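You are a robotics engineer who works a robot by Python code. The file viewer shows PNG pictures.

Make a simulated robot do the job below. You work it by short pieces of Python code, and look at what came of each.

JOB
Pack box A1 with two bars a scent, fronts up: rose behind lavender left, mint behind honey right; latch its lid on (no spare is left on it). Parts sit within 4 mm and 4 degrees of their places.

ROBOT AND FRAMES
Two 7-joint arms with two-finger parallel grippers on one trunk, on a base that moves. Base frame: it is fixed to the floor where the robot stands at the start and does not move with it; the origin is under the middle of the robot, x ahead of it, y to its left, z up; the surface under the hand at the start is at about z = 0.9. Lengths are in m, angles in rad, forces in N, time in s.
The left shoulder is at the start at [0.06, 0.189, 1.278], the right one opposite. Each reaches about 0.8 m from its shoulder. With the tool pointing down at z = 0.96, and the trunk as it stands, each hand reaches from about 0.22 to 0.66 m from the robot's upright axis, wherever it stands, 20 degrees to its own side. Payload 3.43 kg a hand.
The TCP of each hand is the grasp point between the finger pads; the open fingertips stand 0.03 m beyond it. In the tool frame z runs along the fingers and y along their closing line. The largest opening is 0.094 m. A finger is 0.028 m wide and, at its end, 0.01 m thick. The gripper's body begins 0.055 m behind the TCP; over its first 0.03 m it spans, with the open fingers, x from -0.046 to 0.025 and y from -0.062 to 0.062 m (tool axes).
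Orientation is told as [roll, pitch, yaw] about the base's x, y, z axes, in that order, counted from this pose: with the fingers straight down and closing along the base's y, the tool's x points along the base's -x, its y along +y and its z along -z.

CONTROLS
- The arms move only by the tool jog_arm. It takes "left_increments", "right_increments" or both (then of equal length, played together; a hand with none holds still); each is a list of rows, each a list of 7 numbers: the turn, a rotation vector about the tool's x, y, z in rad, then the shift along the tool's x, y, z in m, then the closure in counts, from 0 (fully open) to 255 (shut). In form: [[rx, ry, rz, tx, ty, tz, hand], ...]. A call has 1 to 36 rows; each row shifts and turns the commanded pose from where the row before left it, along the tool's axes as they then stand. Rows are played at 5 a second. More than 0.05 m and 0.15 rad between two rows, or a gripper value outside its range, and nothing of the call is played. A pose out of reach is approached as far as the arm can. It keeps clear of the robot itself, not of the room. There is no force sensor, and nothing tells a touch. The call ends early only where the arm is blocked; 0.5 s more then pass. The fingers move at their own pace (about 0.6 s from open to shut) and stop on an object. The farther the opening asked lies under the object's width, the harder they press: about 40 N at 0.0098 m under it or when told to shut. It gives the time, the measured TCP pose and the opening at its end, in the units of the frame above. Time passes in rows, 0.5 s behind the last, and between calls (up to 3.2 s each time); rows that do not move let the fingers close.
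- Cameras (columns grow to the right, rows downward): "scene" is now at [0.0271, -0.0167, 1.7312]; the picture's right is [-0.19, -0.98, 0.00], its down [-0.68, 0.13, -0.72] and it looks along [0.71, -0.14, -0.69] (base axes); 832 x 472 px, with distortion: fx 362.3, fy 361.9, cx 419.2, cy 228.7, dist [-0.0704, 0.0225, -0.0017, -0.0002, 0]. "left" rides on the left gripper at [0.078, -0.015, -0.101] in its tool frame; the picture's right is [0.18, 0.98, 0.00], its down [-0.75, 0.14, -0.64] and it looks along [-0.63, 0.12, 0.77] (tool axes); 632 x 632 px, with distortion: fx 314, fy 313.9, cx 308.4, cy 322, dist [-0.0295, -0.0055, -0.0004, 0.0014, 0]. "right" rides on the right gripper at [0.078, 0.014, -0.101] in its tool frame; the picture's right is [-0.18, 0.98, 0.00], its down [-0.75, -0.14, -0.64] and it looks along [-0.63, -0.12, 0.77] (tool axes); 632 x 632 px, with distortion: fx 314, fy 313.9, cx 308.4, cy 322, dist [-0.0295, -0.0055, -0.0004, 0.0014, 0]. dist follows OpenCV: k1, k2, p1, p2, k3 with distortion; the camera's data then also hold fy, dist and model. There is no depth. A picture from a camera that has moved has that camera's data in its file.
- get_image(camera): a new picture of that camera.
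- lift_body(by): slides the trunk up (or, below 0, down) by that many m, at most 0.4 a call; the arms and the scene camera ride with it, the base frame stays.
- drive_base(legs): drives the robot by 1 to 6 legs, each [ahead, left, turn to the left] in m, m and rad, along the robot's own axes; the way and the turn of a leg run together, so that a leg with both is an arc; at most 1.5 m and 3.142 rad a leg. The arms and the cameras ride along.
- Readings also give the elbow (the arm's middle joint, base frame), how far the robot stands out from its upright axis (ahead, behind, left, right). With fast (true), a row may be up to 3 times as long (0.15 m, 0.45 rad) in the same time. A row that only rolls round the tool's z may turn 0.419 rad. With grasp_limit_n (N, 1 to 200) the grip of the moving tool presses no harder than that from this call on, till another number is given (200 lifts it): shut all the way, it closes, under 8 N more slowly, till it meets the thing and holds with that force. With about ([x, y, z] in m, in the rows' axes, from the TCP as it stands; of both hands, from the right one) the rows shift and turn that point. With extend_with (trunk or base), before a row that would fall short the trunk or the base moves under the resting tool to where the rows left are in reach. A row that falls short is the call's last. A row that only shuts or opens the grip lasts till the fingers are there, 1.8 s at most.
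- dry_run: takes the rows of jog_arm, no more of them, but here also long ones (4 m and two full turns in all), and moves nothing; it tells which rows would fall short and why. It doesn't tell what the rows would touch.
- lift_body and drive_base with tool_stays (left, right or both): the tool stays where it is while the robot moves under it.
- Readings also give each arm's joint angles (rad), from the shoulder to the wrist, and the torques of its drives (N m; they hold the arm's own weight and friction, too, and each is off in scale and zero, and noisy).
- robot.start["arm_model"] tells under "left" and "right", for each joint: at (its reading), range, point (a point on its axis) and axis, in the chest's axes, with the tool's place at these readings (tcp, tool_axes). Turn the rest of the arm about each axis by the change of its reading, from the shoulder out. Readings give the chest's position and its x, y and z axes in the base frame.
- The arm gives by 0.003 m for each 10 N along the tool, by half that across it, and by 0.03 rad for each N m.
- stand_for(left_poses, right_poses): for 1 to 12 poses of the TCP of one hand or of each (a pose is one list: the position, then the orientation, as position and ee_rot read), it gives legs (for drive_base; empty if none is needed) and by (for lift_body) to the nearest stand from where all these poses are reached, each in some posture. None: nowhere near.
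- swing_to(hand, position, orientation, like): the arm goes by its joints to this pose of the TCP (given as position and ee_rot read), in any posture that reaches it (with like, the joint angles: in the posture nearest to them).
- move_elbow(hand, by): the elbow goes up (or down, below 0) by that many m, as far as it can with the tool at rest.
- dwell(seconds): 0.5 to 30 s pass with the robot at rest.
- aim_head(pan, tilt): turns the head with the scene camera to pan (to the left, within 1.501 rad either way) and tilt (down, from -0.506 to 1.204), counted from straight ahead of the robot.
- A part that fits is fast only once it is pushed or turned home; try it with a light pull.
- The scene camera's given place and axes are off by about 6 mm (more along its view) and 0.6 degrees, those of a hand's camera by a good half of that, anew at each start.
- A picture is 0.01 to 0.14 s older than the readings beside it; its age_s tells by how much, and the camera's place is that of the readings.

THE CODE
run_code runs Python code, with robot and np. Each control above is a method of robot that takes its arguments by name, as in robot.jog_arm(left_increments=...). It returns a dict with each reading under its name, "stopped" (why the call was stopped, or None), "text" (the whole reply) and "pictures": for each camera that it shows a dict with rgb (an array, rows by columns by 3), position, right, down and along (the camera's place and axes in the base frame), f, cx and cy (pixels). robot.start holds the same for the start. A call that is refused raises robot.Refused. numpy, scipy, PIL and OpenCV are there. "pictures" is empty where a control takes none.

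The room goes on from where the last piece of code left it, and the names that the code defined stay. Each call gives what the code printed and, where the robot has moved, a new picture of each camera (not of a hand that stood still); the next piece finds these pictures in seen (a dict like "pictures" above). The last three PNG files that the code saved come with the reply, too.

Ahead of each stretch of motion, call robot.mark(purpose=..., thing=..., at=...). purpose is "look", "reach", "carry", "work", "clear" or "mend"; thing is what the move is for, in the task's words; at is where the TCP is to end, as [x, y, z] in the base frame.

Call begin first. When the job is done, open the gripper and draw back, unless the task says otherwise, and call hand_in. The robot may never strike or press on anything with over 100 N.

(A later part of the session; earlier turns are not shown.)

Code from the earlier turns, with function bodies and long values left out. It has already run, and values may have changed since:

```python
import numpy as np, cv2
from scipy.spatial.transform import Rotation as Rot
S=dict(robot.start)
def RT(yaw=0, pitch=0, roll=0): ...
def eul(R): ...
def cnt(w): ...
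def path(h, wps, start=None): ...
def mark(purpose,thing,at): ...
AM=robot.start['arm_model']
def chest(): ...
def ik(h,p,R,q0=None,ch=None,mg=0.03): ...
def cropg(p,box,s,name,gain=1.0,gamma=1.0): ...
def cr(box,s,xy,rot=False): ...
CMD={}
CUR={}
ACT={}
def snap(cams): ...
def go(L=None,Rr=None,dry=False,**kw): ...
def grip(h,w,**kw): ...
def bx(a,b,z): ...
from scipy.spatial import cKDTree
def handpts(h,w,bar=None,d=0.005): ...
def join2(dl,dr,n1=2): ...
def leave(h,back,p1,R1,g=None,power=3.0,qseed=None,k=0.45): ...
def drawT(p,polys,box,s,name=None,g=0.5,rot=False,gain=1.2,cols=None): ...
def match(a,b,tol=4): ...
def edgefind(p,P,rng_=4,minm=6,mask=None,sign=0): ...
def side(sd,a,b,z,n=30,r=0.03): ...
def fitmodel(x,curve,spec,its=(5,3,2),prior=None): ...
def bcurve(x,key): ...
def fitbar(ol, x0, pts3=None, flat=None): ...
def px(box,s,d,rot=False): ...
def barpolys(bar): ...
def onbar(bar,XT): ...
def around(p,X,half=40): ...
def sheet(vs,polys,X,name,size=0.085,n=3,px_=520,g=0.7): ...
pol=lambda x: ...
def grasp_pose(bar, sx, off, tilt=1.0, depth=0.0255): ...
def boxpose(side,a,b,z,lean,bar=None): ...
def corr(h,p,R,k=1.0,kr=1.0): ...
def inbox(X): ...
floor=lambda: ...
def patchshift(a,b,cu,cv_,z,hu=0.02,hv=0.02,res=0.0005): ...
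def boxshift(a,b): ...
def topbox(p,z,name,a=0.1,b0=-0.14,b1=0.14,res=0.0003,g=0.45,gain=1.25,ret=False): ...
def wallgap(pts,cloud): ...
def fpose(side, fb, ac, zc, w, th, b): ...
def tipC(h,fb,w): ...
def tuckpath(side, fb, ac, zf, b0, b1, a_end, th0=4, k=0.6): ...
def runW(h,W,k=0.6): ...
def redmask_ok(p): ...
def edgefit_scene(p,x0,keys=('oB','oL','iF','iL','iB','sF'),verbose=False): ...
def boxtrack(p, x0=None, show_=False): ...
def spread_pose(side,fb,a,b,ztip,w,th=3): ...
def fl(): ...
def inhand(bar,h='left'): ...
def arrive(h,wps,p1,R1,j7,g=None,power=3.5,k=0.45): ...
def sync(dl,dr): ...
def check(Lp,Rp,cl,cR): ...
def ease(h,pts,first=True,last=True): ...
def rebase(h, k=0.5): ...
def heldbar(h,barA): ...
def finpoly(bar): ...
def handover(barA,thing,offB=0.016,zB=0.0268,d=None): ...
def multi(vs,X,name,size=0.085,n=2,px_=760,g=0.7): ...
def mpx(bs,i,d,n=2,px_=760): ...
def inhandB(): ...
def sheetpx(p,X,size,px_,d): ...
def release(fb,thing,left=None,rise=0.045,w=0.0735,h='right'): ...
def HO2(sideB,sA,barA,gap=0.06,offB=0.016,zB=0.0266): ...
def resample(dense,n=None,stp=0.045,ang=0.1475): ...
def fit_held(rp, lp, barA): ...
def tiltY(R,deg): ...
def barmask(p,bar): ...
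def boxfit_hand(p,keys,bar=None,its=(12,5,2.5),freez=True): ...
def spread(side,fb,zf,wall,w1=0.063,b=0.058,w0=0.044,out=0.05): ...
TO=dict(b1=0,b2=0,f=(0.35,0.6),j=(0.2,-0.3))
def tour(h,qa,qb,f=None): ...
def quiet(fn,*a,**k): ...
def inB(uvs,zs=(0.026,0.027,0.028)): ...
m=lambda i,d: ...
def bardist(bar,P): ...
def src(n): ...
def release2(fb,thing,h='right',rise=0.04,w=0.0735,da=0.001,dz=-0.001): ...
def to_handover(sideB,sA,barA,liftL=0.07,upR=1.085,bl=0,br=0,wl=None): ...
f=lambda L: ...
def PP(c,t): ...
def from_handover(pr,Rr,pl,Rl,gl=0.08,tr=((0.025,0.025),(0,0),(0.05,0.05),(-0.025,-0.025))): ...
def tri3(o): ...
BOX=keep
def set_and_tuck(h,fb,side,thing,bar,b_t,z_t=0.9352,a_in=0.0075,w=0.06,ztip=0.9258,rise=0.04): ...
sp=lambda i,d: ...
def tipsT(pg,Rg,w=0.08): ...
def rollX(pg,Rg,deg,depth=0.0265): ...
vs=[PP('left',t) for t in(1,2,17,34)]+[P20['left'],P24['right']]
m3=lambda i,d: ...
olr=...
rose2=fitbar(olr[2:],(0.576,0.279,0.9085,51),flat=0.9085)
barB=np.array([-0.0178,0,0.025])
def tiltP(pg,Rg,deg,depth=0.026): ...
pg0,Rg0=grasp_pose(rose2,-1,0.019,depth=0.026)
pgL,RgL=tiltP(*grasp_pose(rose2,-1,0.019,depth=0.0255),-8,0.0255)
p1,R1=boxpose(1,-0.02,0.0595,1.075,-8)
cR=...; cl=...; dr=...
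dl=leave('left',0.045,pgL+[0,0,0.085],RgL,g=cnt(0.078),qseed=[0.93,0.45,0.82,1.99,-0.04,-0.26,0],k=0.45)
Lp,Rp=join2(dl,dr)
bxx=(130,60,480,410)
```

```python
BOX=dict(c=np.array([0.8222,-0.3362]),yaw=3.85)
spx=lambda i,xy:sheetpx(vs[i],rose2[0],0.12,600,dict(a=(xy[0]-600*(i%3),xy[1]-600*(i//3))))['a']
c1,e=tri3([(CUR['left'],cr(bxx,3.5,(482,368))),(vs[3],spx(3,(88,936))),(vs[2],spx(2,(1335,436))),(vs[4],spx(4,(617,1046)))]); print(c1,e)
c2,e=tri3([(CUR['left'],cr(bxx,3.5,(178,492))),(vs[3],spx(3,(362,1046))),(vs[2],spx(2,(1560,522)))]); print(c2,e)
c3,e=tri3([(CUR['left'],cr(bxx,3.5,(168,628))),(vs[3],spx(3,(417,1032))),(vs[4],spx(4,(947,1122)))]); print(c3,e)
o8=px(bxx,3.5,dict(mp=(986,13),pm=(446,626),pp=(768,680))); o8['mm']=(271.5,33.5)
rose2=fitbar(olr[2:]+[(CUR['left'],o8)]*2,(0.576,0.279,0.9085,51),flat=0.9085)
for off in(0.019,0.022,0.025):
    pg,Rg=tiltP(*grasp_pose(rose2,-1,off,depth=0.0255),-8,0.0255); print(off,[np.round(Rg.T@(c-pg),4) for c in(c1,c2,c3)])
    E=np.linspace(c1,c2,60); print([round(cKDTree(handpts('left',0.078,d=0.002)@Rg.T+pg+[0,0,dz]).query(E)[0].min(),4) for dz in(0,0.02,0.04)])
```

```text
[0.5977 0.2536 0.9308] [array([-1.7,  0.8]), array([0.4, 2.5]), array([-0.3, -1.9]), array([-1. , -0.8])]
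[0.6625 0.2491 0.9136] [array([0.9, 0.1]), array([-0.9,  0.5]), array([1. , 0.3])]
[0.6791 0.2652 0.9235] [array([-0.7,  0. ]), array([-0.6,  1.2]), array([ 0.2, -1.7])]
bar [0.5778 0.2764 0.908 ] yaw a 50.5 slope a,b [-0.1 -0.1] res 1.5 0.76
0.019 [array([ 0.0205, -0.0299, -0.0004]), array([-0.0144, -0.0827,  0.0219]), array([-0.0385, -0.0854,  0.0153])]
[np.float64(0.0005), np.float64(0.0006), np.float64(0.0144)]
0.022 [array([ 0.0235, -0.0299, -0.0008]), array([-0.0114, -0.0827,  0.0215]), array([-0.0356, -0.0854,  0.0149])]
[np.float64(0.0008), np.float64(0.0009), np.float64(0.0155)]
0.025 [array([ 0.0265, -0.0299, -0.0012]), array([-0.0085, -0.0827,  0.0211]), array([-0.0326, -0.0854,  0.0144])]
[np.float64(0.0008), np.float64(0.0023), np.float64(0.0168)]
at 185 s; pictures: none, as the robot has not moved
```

```python
cropg(CUR['left'],(60,0,340,330),4,'c.png',1.15,0.55)
bs=multi([vs[3],vs[4],vs[2],PP('left',37)],np.array([0.63,0.27,0.915]),'m.png',size=0.085,n=2,px_=760)
```

```text
at 185 s; pictures: c.png, m.png
```

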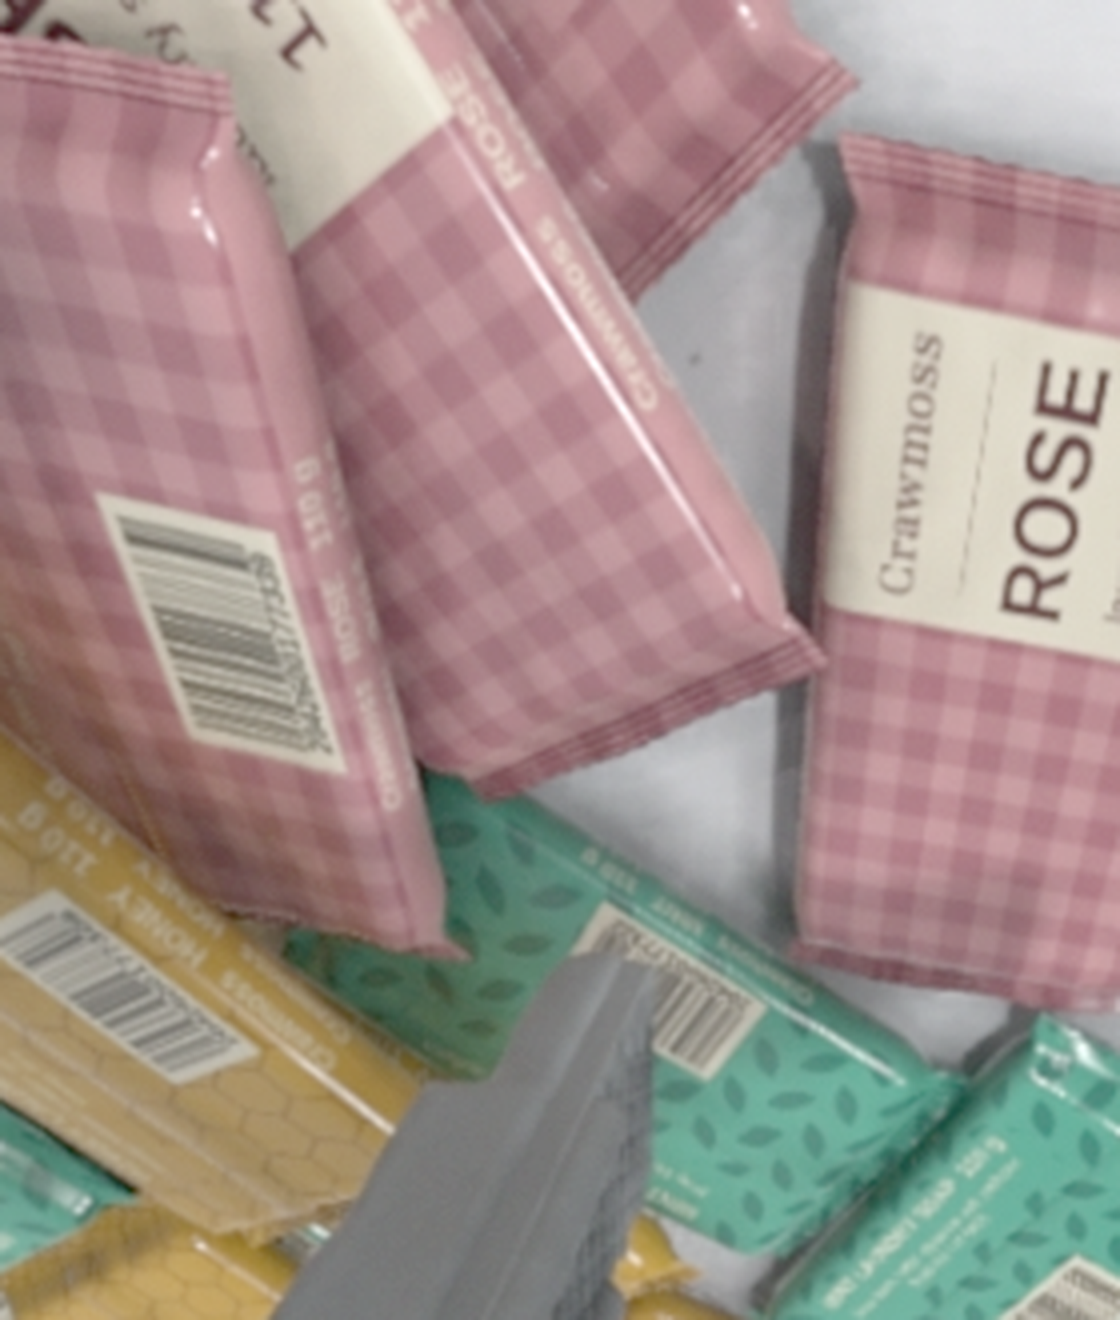

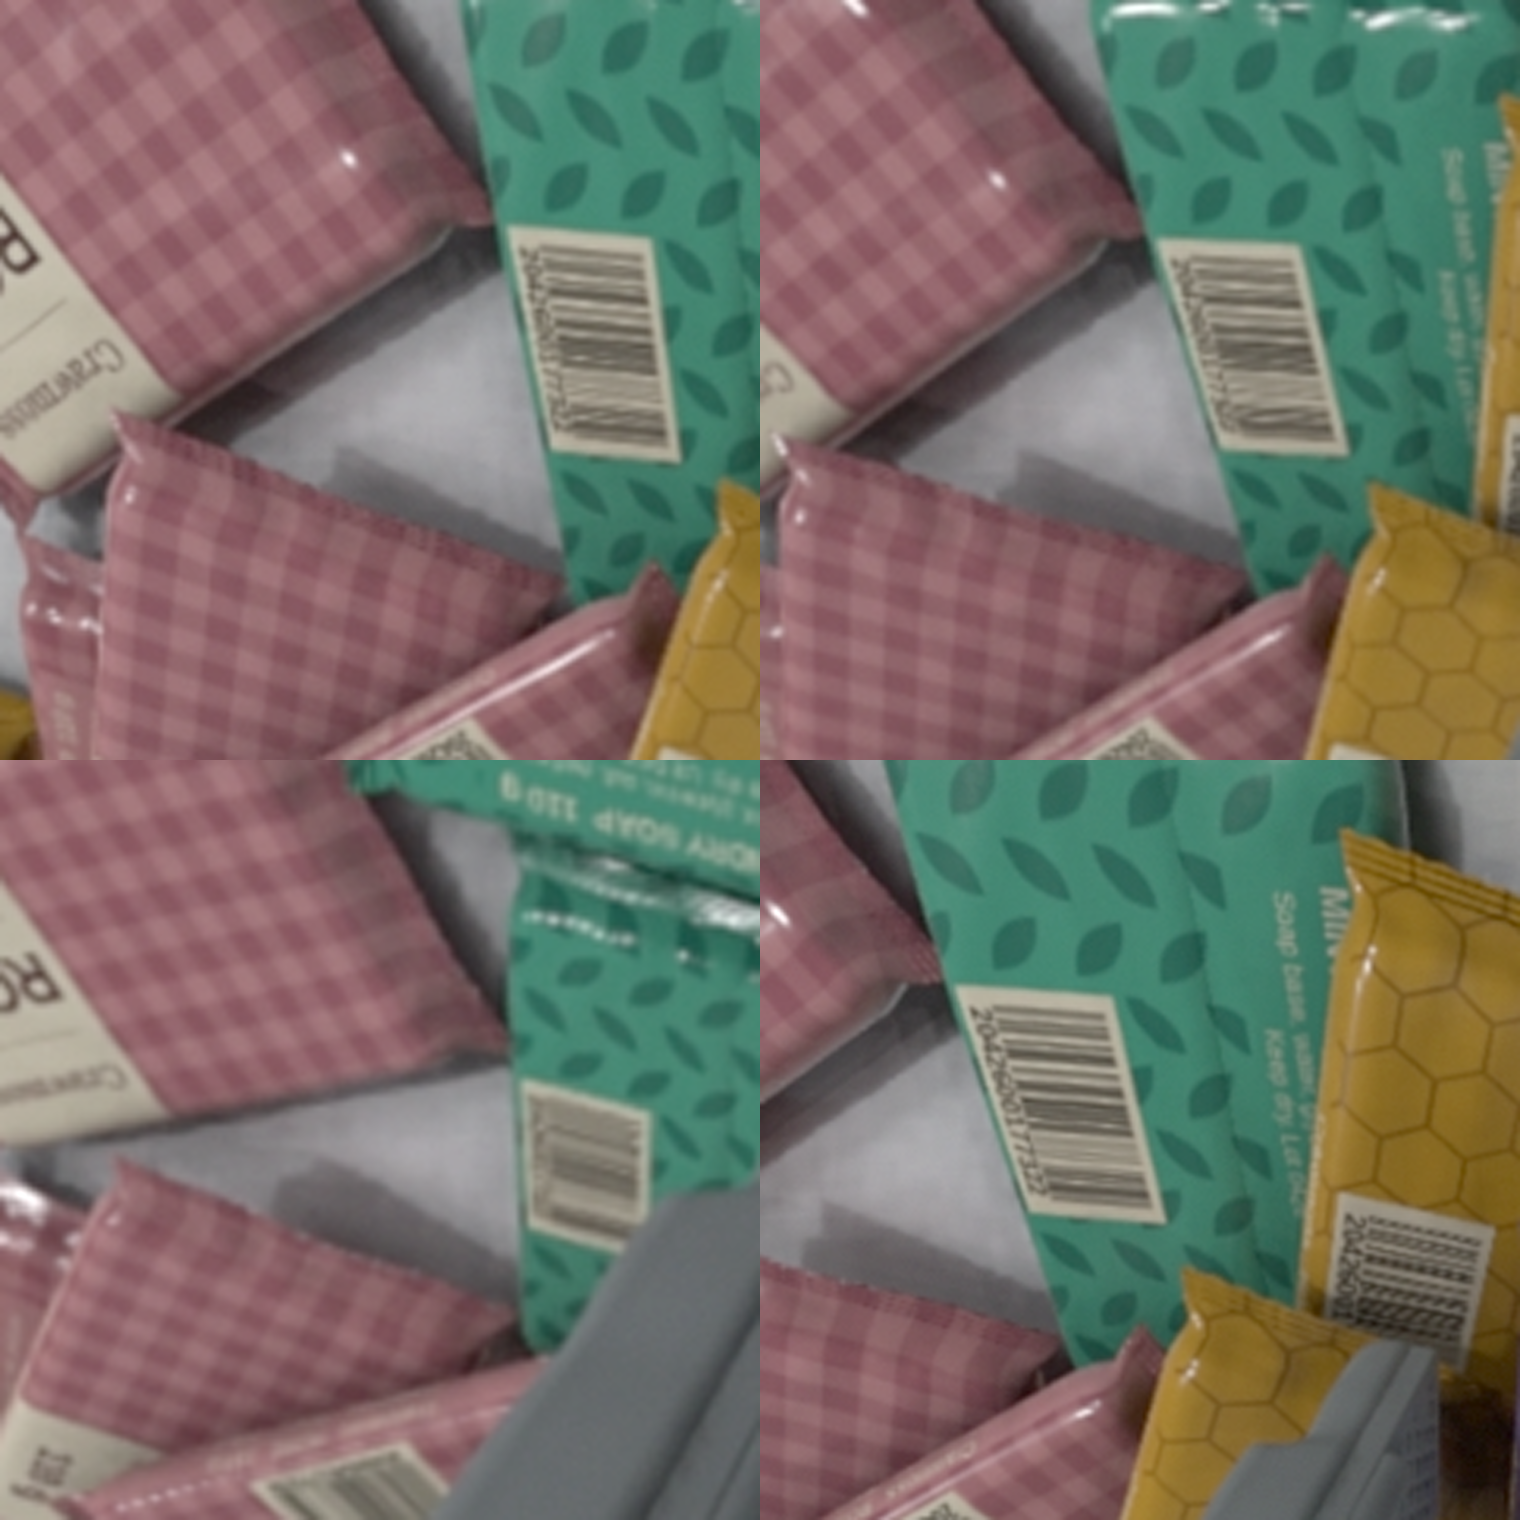

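```python
vv=[vs[3],vs[4],vs[2],PP('left',37)]; m2_=lambda i,xy:mpx(bs,i,dict(a=xy))['a']; cb_=lambda xy:cr((60,0,340,330),4,xy)
c1,e=tri3([(CUR['left'],cb_((832,666))),(vv[0],m2_(0,(112,408))),(vv[1],m2_(1,(776,434))),(vv[2],m2_(2,(120,1157)))]); print(c1,e)
c2,e=tri3([(CUR['left'],cb_((486,801))),(vv[0],m2_(0,(570,580))),(vv[1],m2_(1,(1254,572))),(vv[2],m2_(2,(522,1312))),(vv[3],m2_(3,(1064,1336)))]); print(c2,e,np.linalg.norm(c1-c2))
# relative to the target, picture by picture: rays meet the fin's height
N2=fitbar([(vv[0],mpx(bs,0,dict(po=(507,226),pi=(653,239),mi=(683,462),mo=(549,448)))),(vv[1],mpx(bs,1,dict(po=(1159,238),pi=(1304,245),mi=(1351,457),mo=(1221,449)))),
  (vv[3],mpx(bs,3,dict(po=(956,986),pi=(1115,996),mi=(1168,1224),mo=(1029,1212)))),(CUR['left'],dict(mo=cb_((606,902)),po=cb_((768,1003)),pi=cb_((712,1080))))],(0.69,0.29,0.9085,115),flat=0.9085)
L_=lambda X:(np.atleast_2d(X)-rose2[0])@rose2[1]
print('c1,c2 in bar',L_([c1,c2])); E2=np.array([[x,0.0347,0] for x in(-.057,-.03,0,.03,.057)])@N2[1].T+N2[0]; print('mint edge',L_(E2))
E1=np.linspace(c1,c2,80); E2=np.linspace(E2[0],E2[-1],120); E2=np.vstack([E2+[0,0,dz] for dz in(-0.004,0,0.004)]); 
res=[]
for t in(-8,-4,0,4,8):
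  for off in np.arange(0.016,0.036,0.002):
    pg,Rg=tiltP(*grasp_pose(rose2,-1,off,depth=0.026),t,0.026); w=0.078; pg=pg+Rg[:,1]*0.002
    HPn=cKDTree(handpts('left',w,d=0.002)@Rg.T+pg); res.append((t,round(off,3),round(HPn.query(E1)[0].min()*1e3,1),round(HPn.query(E2)[0].min()*1e3,1)))
for t in(-8,-4,0,4,8): print([r[1:] for r in res if r[0]==t],t)
```

```text
[0.5975 0.2536 0.9322] [array([-1.9,  0.3]), array([-0.3,  1.7]), array([ 0. , -1.5]), array([-0.7, -1.1])]
[0.6636 0.249  0.9127] [array([-0.7,  0.3]), array([-0.4,  1.8]), array([-0.1, -1. ]), array([ 0.6, -0.7]), array([-0.8, -0.1])] 0.06905085730152714
bar [0.6792 0.2974 0.9073] yaw a 111.6 slope a,b [-0.  0.] res 2.5 1.26
c1,c2 in bar [[-0.0051 -0.0297  0.0241]
 [ 0.0334 -0.0837  0.0046]]
mint edge [[ 0.0227 -0.098  -0.0008]
 [ 0.0358 -0.0744 -0.0008]
 [ 0.0503 -0.0481 -0.0007]
 [ 0.0648 -0.0219 -0.0007]
 [ 0.0779  0.0018 -0.0006]]
[(np.float64(0.016), np.float64(0.9), np.float64(18.0)), (np.float64(0.018), np.float64(0.7), np.float64(16.2)), (np.float64(0.02), np.float64(0.5), np.float64(14.5)), (np.float64(0.022), np.float64(0.4), np.float64(12.8)), (np.float64(0.024), np.float64(0.4), np.float64(11.0)), (np.float64(0.026), np.float64(1.8), np.float64(9.3)), (np.float64(0.028), np.float64(3.4), np.float64(7.6)), (np.float64(0.03), np.float64(5.1), np.float64(5.8)), (np.float64(0.032), np.float64(6.8), np.float64(4.2)), (np.float64(0.034), np.float64(8.3), np.float64(2.6))] -8
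[(np.float64(0.016), np.float64(0.6), np.float64(18.2)), (np.float64(0.018), np.float64(0.7), np.float64(16.4)), (np.float64(0.02), np.float64(0.4), np.float64(14.7)), (np.float64(0.022), np.float64(0.7), np.float64(13.0)), (np.float64(0.024), np.float64(1.5), np.float64(11.2)), (np.float64(0.026), np.float64(2.9), np.float64(9.5)), (np.float64(0.028), np.float64(4.5), np.float64(7.7)), (np.float64(0.03), np.float64(6.2), np.float64(6.0)), (np.float64(0.032), np.float64(7.8), np.float64(4.2)), (np.float64(0.034), np.float64(9.5), np.float64(2.5))] -4
[(np.float64(0.016), np.float64(0.6), np.float64(18.3)), (np.float64(0.018), np.float64(0.4), np.float64(16.6)), (np.float64(0.02), np.float64(0.5), np.float64(14.8)), (np.float64(0.022), np.float64(0.7), np.float64(13.1)), (np.float64(0.024), np.float64(2.3), np.float64(11.3)), (np.float64(0.026), np.float64(4.0), np.float64(9.6)), (np.float64(0.028), np.float64(5.6), np.float64(7.8)), (np.float64(0.03), np.float64(7.2), np.float64(6.1)), (np.float64(0.032), np.float64(8.8), np.float64(4.4)), (np.float64(0.034), np.float64(10.4), np.float64(2.7))] 0
[(np.float64(0.016), np.float64(0.7), np.float64(18.1)), (np.float64(0.018), np.float64(0.4), np.float64(16.3)), (np.float64(0.02), np.float64(1.0), np.float64(14.6)), (np.float64(0.022), np.float64(1.7), np.float64(12.8)), (np.float64(0.024), np.float64(3.2), np.float64(11.1)), (np.float64(0.026), np.float64(4.8), np.float64(9.3)), (np.float64(0.028), np.float64(6.5), np.float64(7.6)), (np.float64(0.03), np.float64(8.1), np.float64(5.9)), (np.float64(0.032), np.float64(9.6), np.float64(4.1)), (np.float64(0.034), np.float64(11.2), np.float64(2.4))] 4
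[(np.float64(0.016), np.float64(0.6), np.float64(17.7)), (np.float64(0.018), np.float64(0.7), np.float64(15.9)), (np.float64(0.02), np.float64(0.9), np.float64(14.2)), (np.float64(0.022), np.float64(2.6), np.float64(12.5)), (np.float64(0.024), np.float64(4.1), np.float64(10.7)), (np.float64(0.026), np.float64(5.7), np.float64(9.0)), (np.float64(0.028), np.float64(7.2), np.float64(7.2)), (np.float64(0.03), np.float64(8.8), np.float64(5.5)), (np.float64(0.032), np.float64(10.4), np.float64(3.8)), (np.float64(0.034), np.float64(12.0), np.float64(2.1))] 8
at 185 s; pictures: none, as the robot has not moved
```

```python
pgL,RgL=tiltP(*grasp_pose(rose2,-1,0.030,depth=0.0258),-8,0.0258); pgL=pgL+RgL[:,1]*0.0015
pl,Rl=corr('left',pgL+[0,0,0.036],RgL,0.6,0.7)
Lp=ease('left',path('left',[(pl,Rl,cnt(0.078),4)]))
pt,Rt=boxpose(1,-0.028,0.0595,0.957,-13); pr,Rr=corr('right',pt,Rt,0.6,0.7)
Rp=ease('right',path('right',[(pr,Rr,None,4)]))
print(len(Lp),len(Rp),wallgap(Rp,cR))
assert go(Lp,Rp,dry=True)
go(Lp,Rp,grasp_limit_n=25); snap(['scene']); P31=dict(CUR)
print('bar',inbox(ACT['right'][0]+ACT['right'][1]@barB), 'left err',ACT['left'][0]-pgL)
bxx=(130,20,480,370); drawT(CUR['left'],barpolys(rose2)[:1]+tipsT(pgL,RgL,0.078)+[E1[::4]],bxx,3.5,'c.png')
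topbox(CUR['right'],0.9269,'t.png',a=0.09,b0=-0.06,b1=0.13,res=0.00022)
```

```text
6 6 [9000.    14.2   10.7    7.1    4.7    3.5]
6 every row is in reach
left at [0.5944 0.2967 0.9684] ypr [50.5 -8.  -0.4] act-cmd [ 1.9 -0.8 -1.9] [-0.17 -0.21 -0.07] read-act [-0.8 -0.4  1.6] w 0.0777 q [0.93, 0.592, 0.888, 1.77, -0.063, -0.248, 0.012]
right at [ 0.7975 -0.293   0.981 ] ypr [93.8 -0.  13.2] act-cmd [ 2.   2.4 -0.5] [ 0.13 -0.11 -0.24] read-act [-1.6  0.8  0.3] w 0.0683 q [-0.04, 0.972, 0.387, 1.429, -0.009, 0.579, -1.59]
bar [[-0.0275  0.0625  0.9567]] left err [ 0.001  -0.0011  0.0349]
at 188 s; pictures: scene, right, left, c.png, t.png
```

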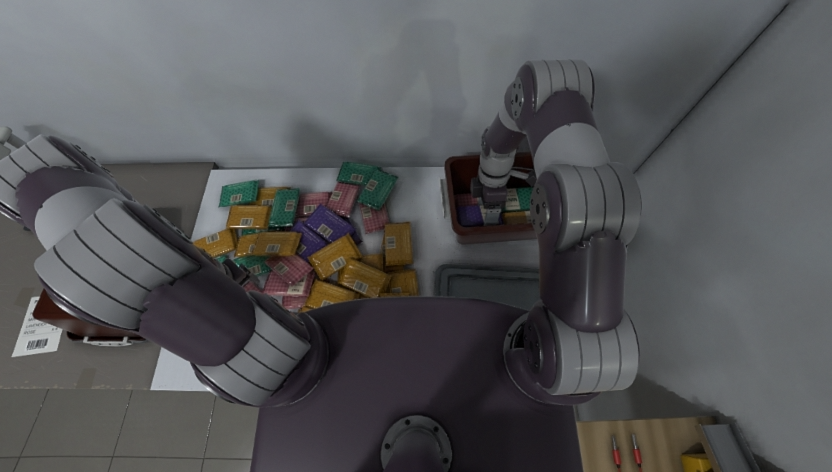

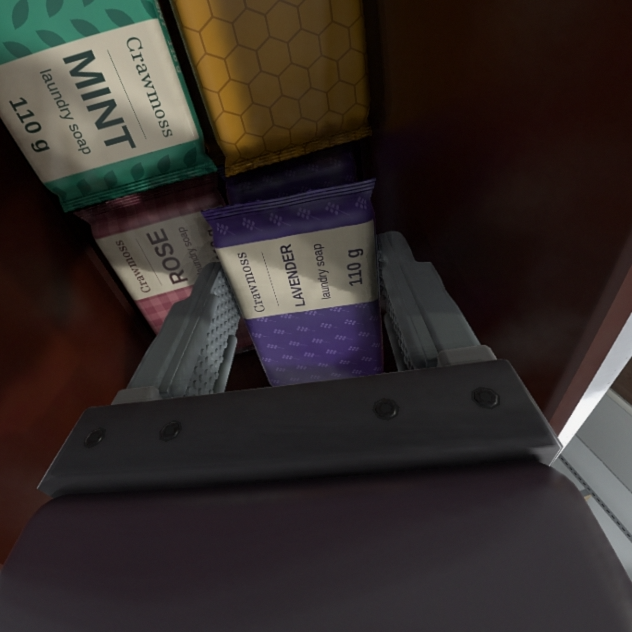

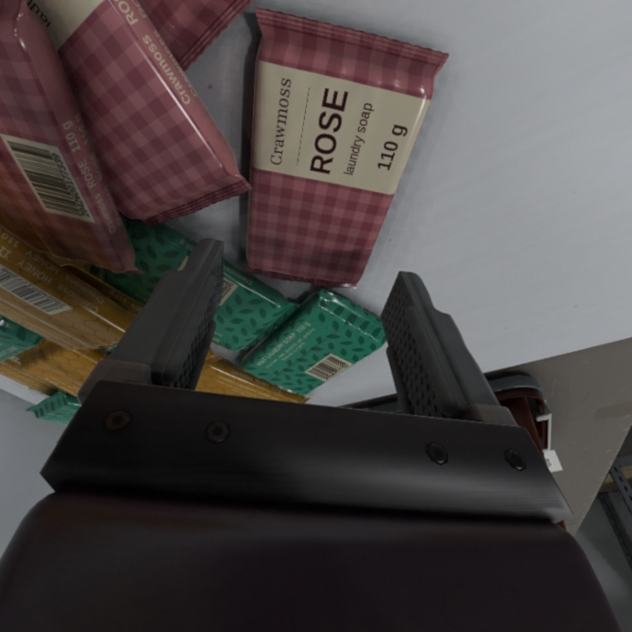

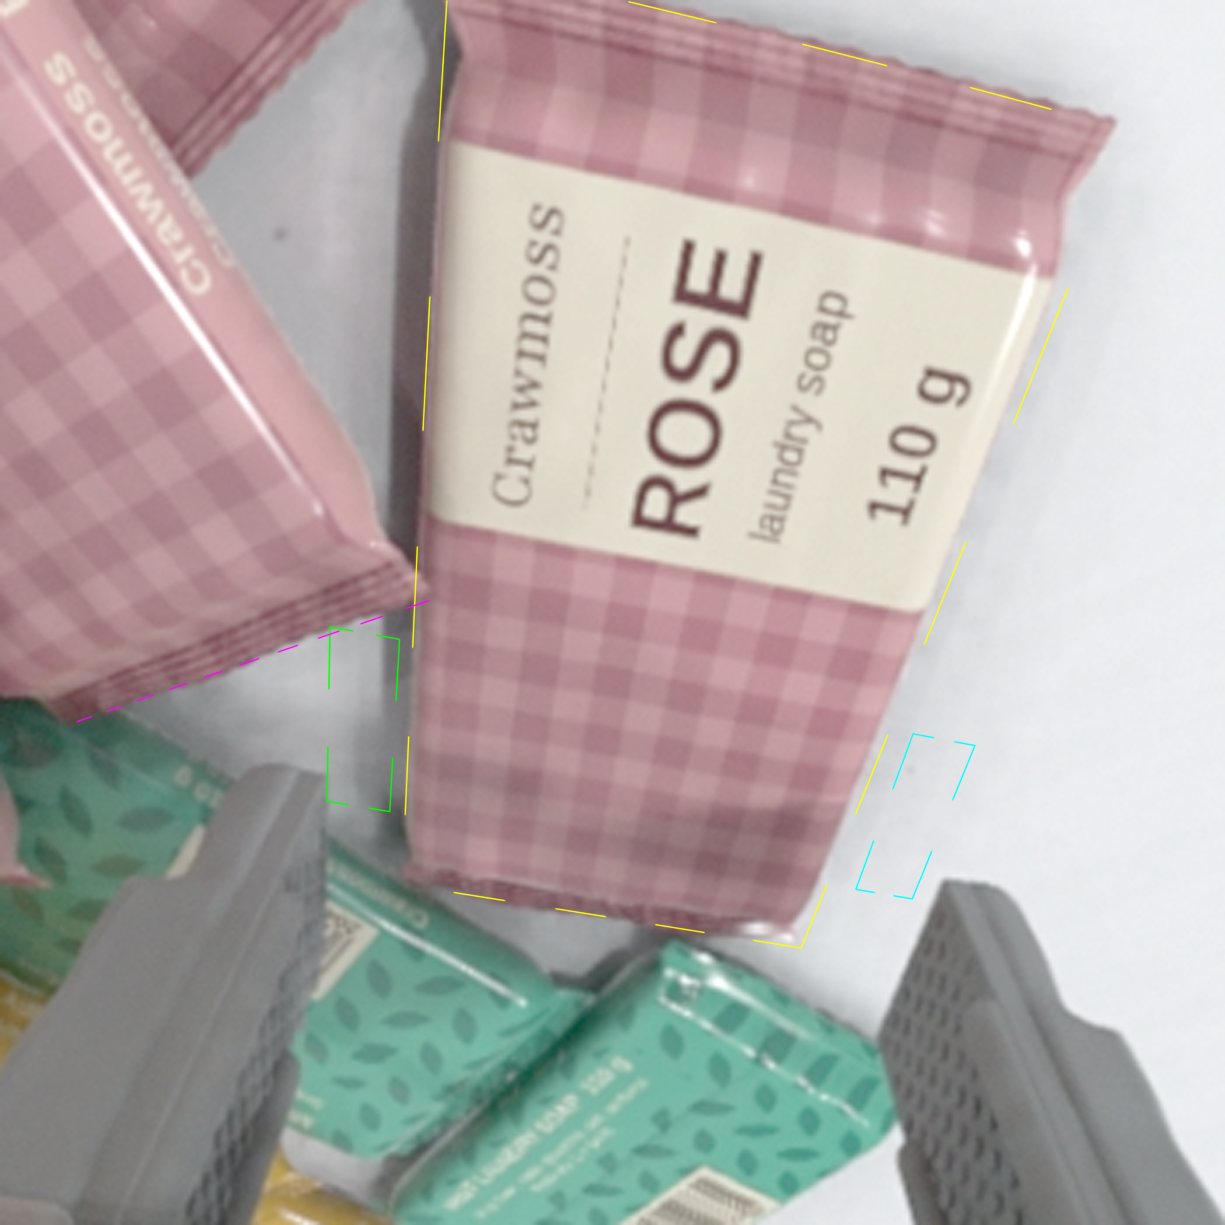

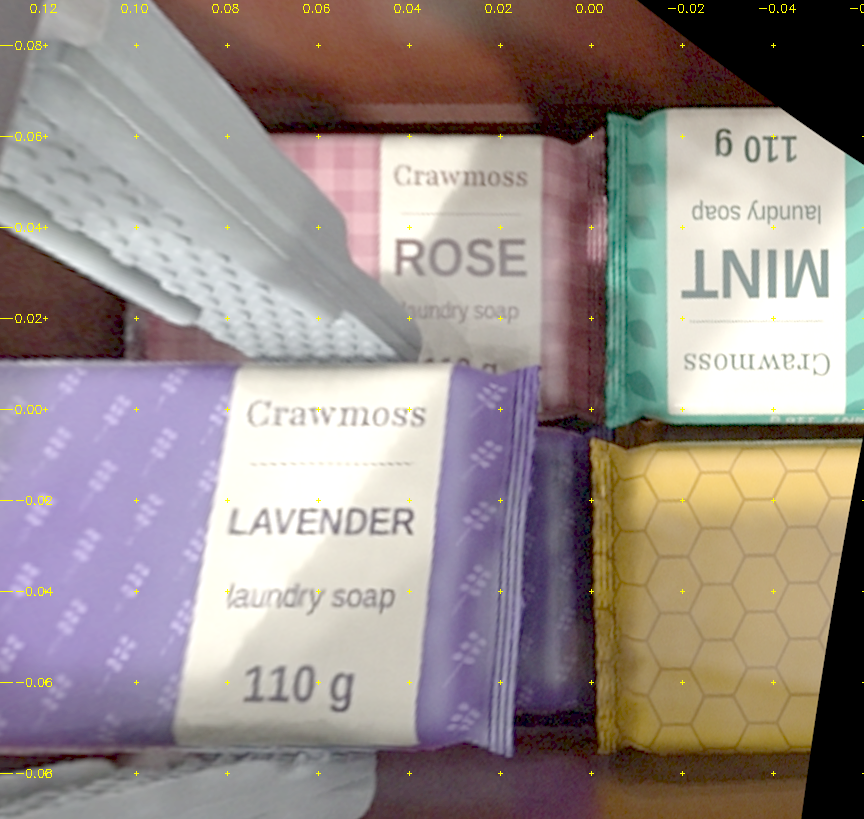

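```python
pl,Rl=corr('left',pgL+RgL[:,0]*0.001+[0,0,0.0005],RgL,0.85,0.7)
Lp=ease('left',path('left',[(pl,Rl,None,3)]),first=False)
pt,Rt=boxpose(1,-0.028,0.0588,0.9372,-13); pr,Rr=corr('right',pt,Rt,0.75,0.7)
Rp=ease('right',path('right',[(pr,Rr,None,3)]),first=False)
go(Lp,Rp,grasp_limit_n=25); snap(['scene']); P32=dict(CUR)
print('bar',inbox(ACT['right'][0]+ACT['right'][1]@barB), tipC('right',-1,0.069))
print('left err',ACT['left'][0]-pgL,'rose in left',ACT['left'][1].T@(rose2[0]-ACT['left'][0]))
bxx=(130,0,500,370); drawT(CUR['left'],barpolys(rose2)[:1],bxx,3.3,'c.png')
topbox(CUR['right'],0.9269,'t.png',a=0.09,b0=-0.06,b1=0.13,res=0.00022)
```

```text
left at [0.5931 0.2962 0.9339] ypr [50.4 -7.9 -0.4] act-cmd [ 1.9 -1.5 -1.5] [-0.35 -0.43 -0.26] read-act [-0.5  0.9  0.5] w 0.0777 q [0.935, 0.716, 0.909, 1.667, -0.058, -0.29, 0.0]
right at [ 0.7966 -0.297   0.9612] ypr [93.7  0.1 12.8] act-cmd [ 1.   1.6 -0.8] [-0.02 -0.28 -0.28] read-act [-0.9 -1.1 -0.6] w 0.0683 q [-0.031, 1.026, 0.393, 1.391, -0.016, 0.553, -1.592]
bar [[-0.0284  0.0585  0.9367]] [[ 0.0041  0.0407  0.9243]
 [-0.0632  0.0408  0.9396]]
left err [-0.0003 -0.0016  0.0004] rose in left [ 0.0283 -0.0006  0.0222]
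at 189 s; pictures: scene, right, left, c.png, t.png
```

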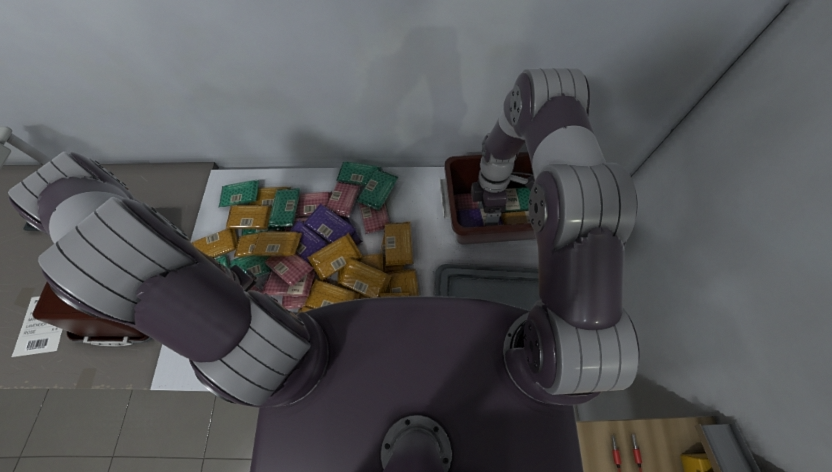

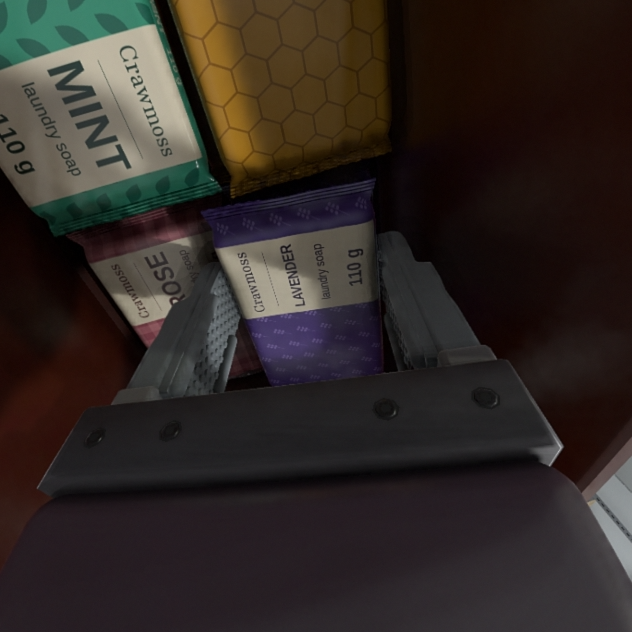

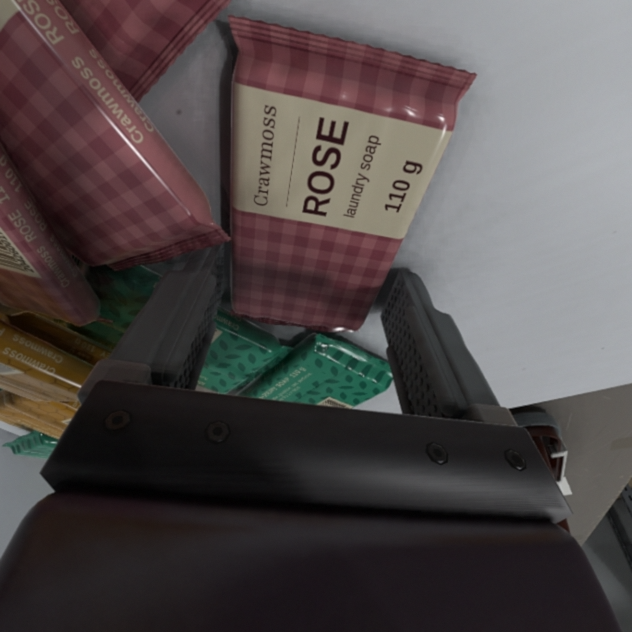

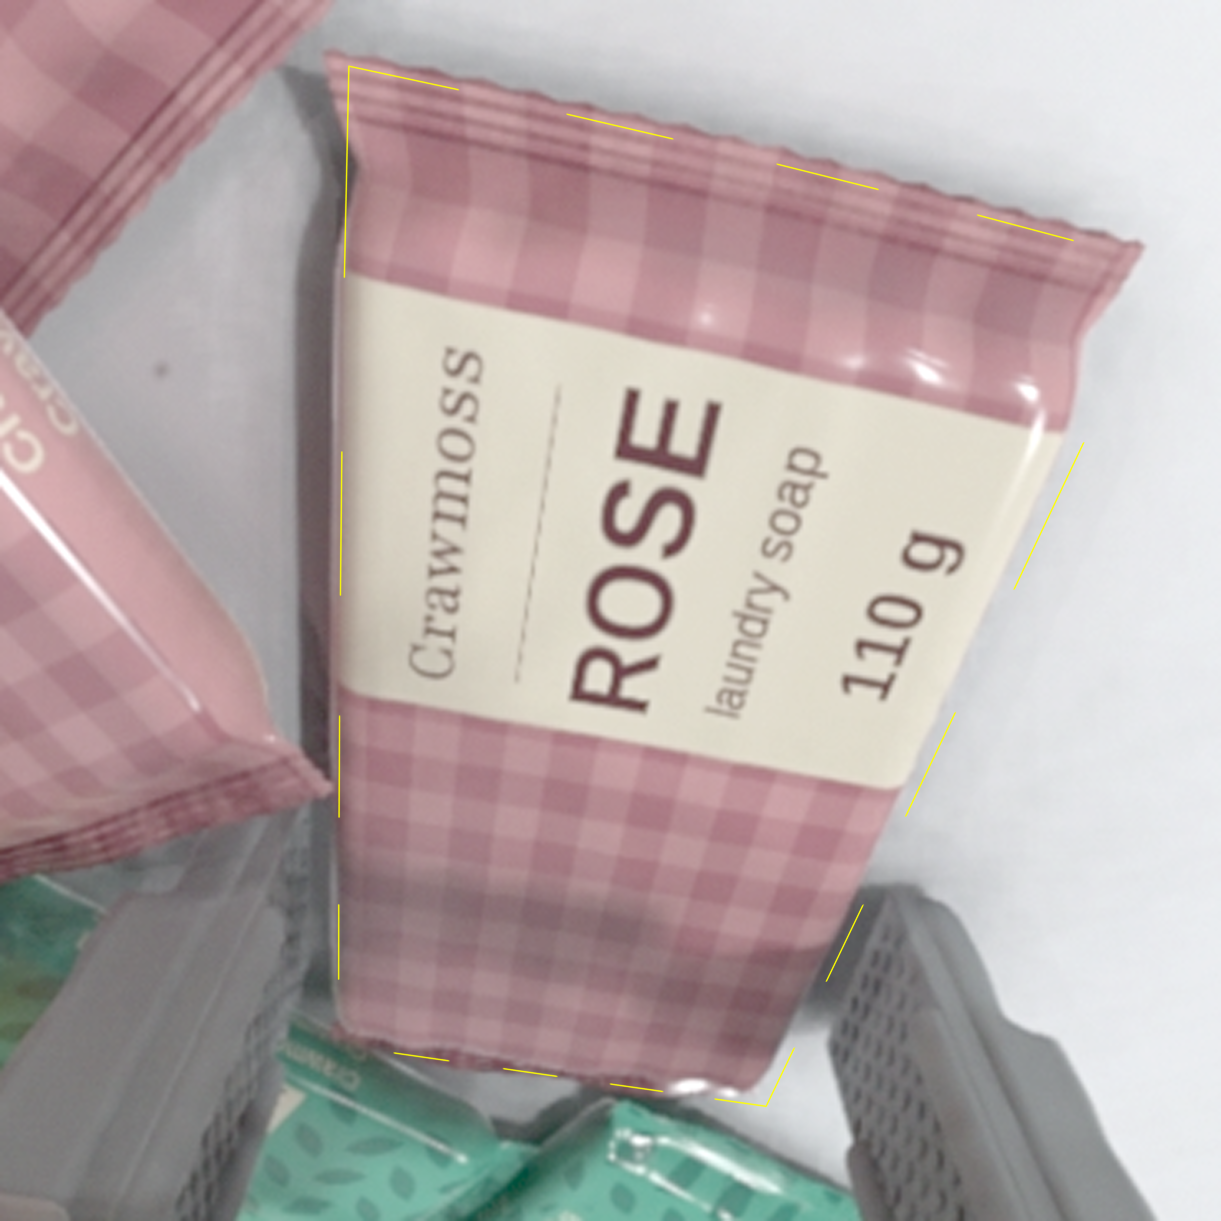

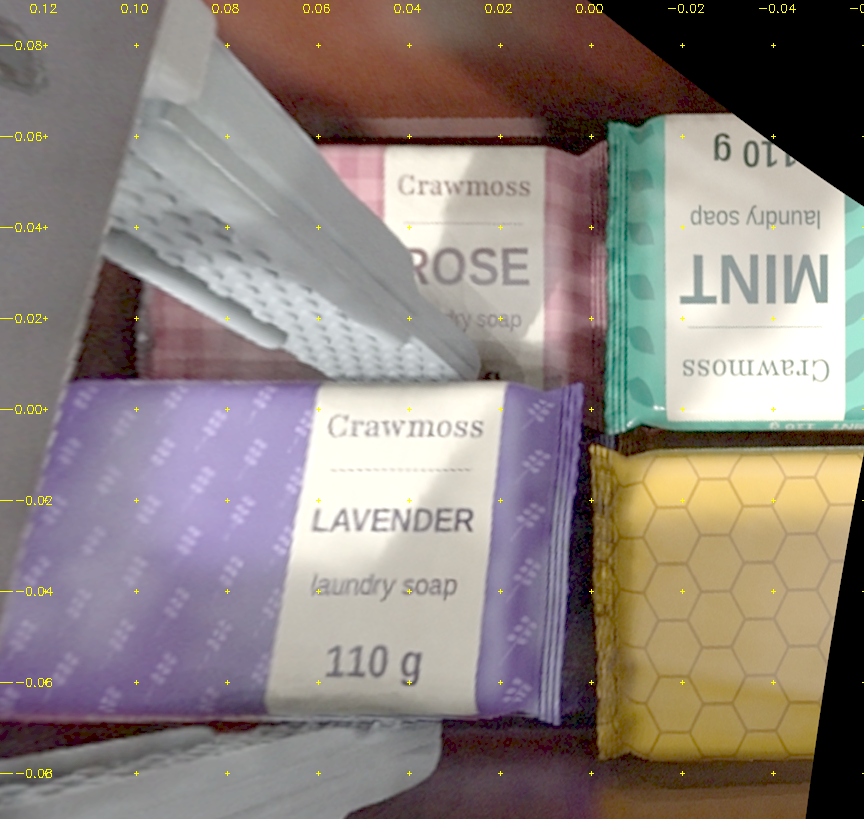

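```python
mark('reach','rose bar',CMD['left'][0]); grip('left',0.0,grasp_limit_n=35)
assert 0.065<S['left_gripper_width']<0.071
set_and_tuck('right',-1,1,'lavender bar',barB,0.0588,z_t=0.9358,a_in=0.0078,ztip=0.9252); P33=dict(CUR)
topbox(CUR['right'],0.9269,'t.png',a=0.09,b0=-0.06,b1=0.13,res=0.00022)
cropg(CUR['left'],bxx,3.3,'c.png',1.15,0.55)
```

```text
left at [0.5927 0.2979 0.9343] ypr [50.4 -7.8  0.1] act-cmd [ 1.6  0.2 -1.1] [-0.11  0.11 -0.19] read-act [-0.  -0.7  0.3] w 0.0683 q [0.93, 0.716, 0.909, 1.665, -0.023, -0.284, -0.026]
[[-0.      0.0003 -0.0009]
 [-0.001   0.0151 -0.0009]
 [-0.001   0.0151 -0.0001]
 [-0.0085  0.0146 -0.0001]]
right at [ 0.8005 -0.2868  1.0008] ypr [93.7  0.2 12.9] act-cmd [-0.9  0.3 -1. ] [-0.14 -0.21 -0.33] read-act [0.6 0.5 1.8] w 0.0625 q [-0.058, 0.922, 0.38, 1.449, -0.009, 0.614, -1.573]
at 196 s; pictures: scene, right, left, t.png, c.png
```

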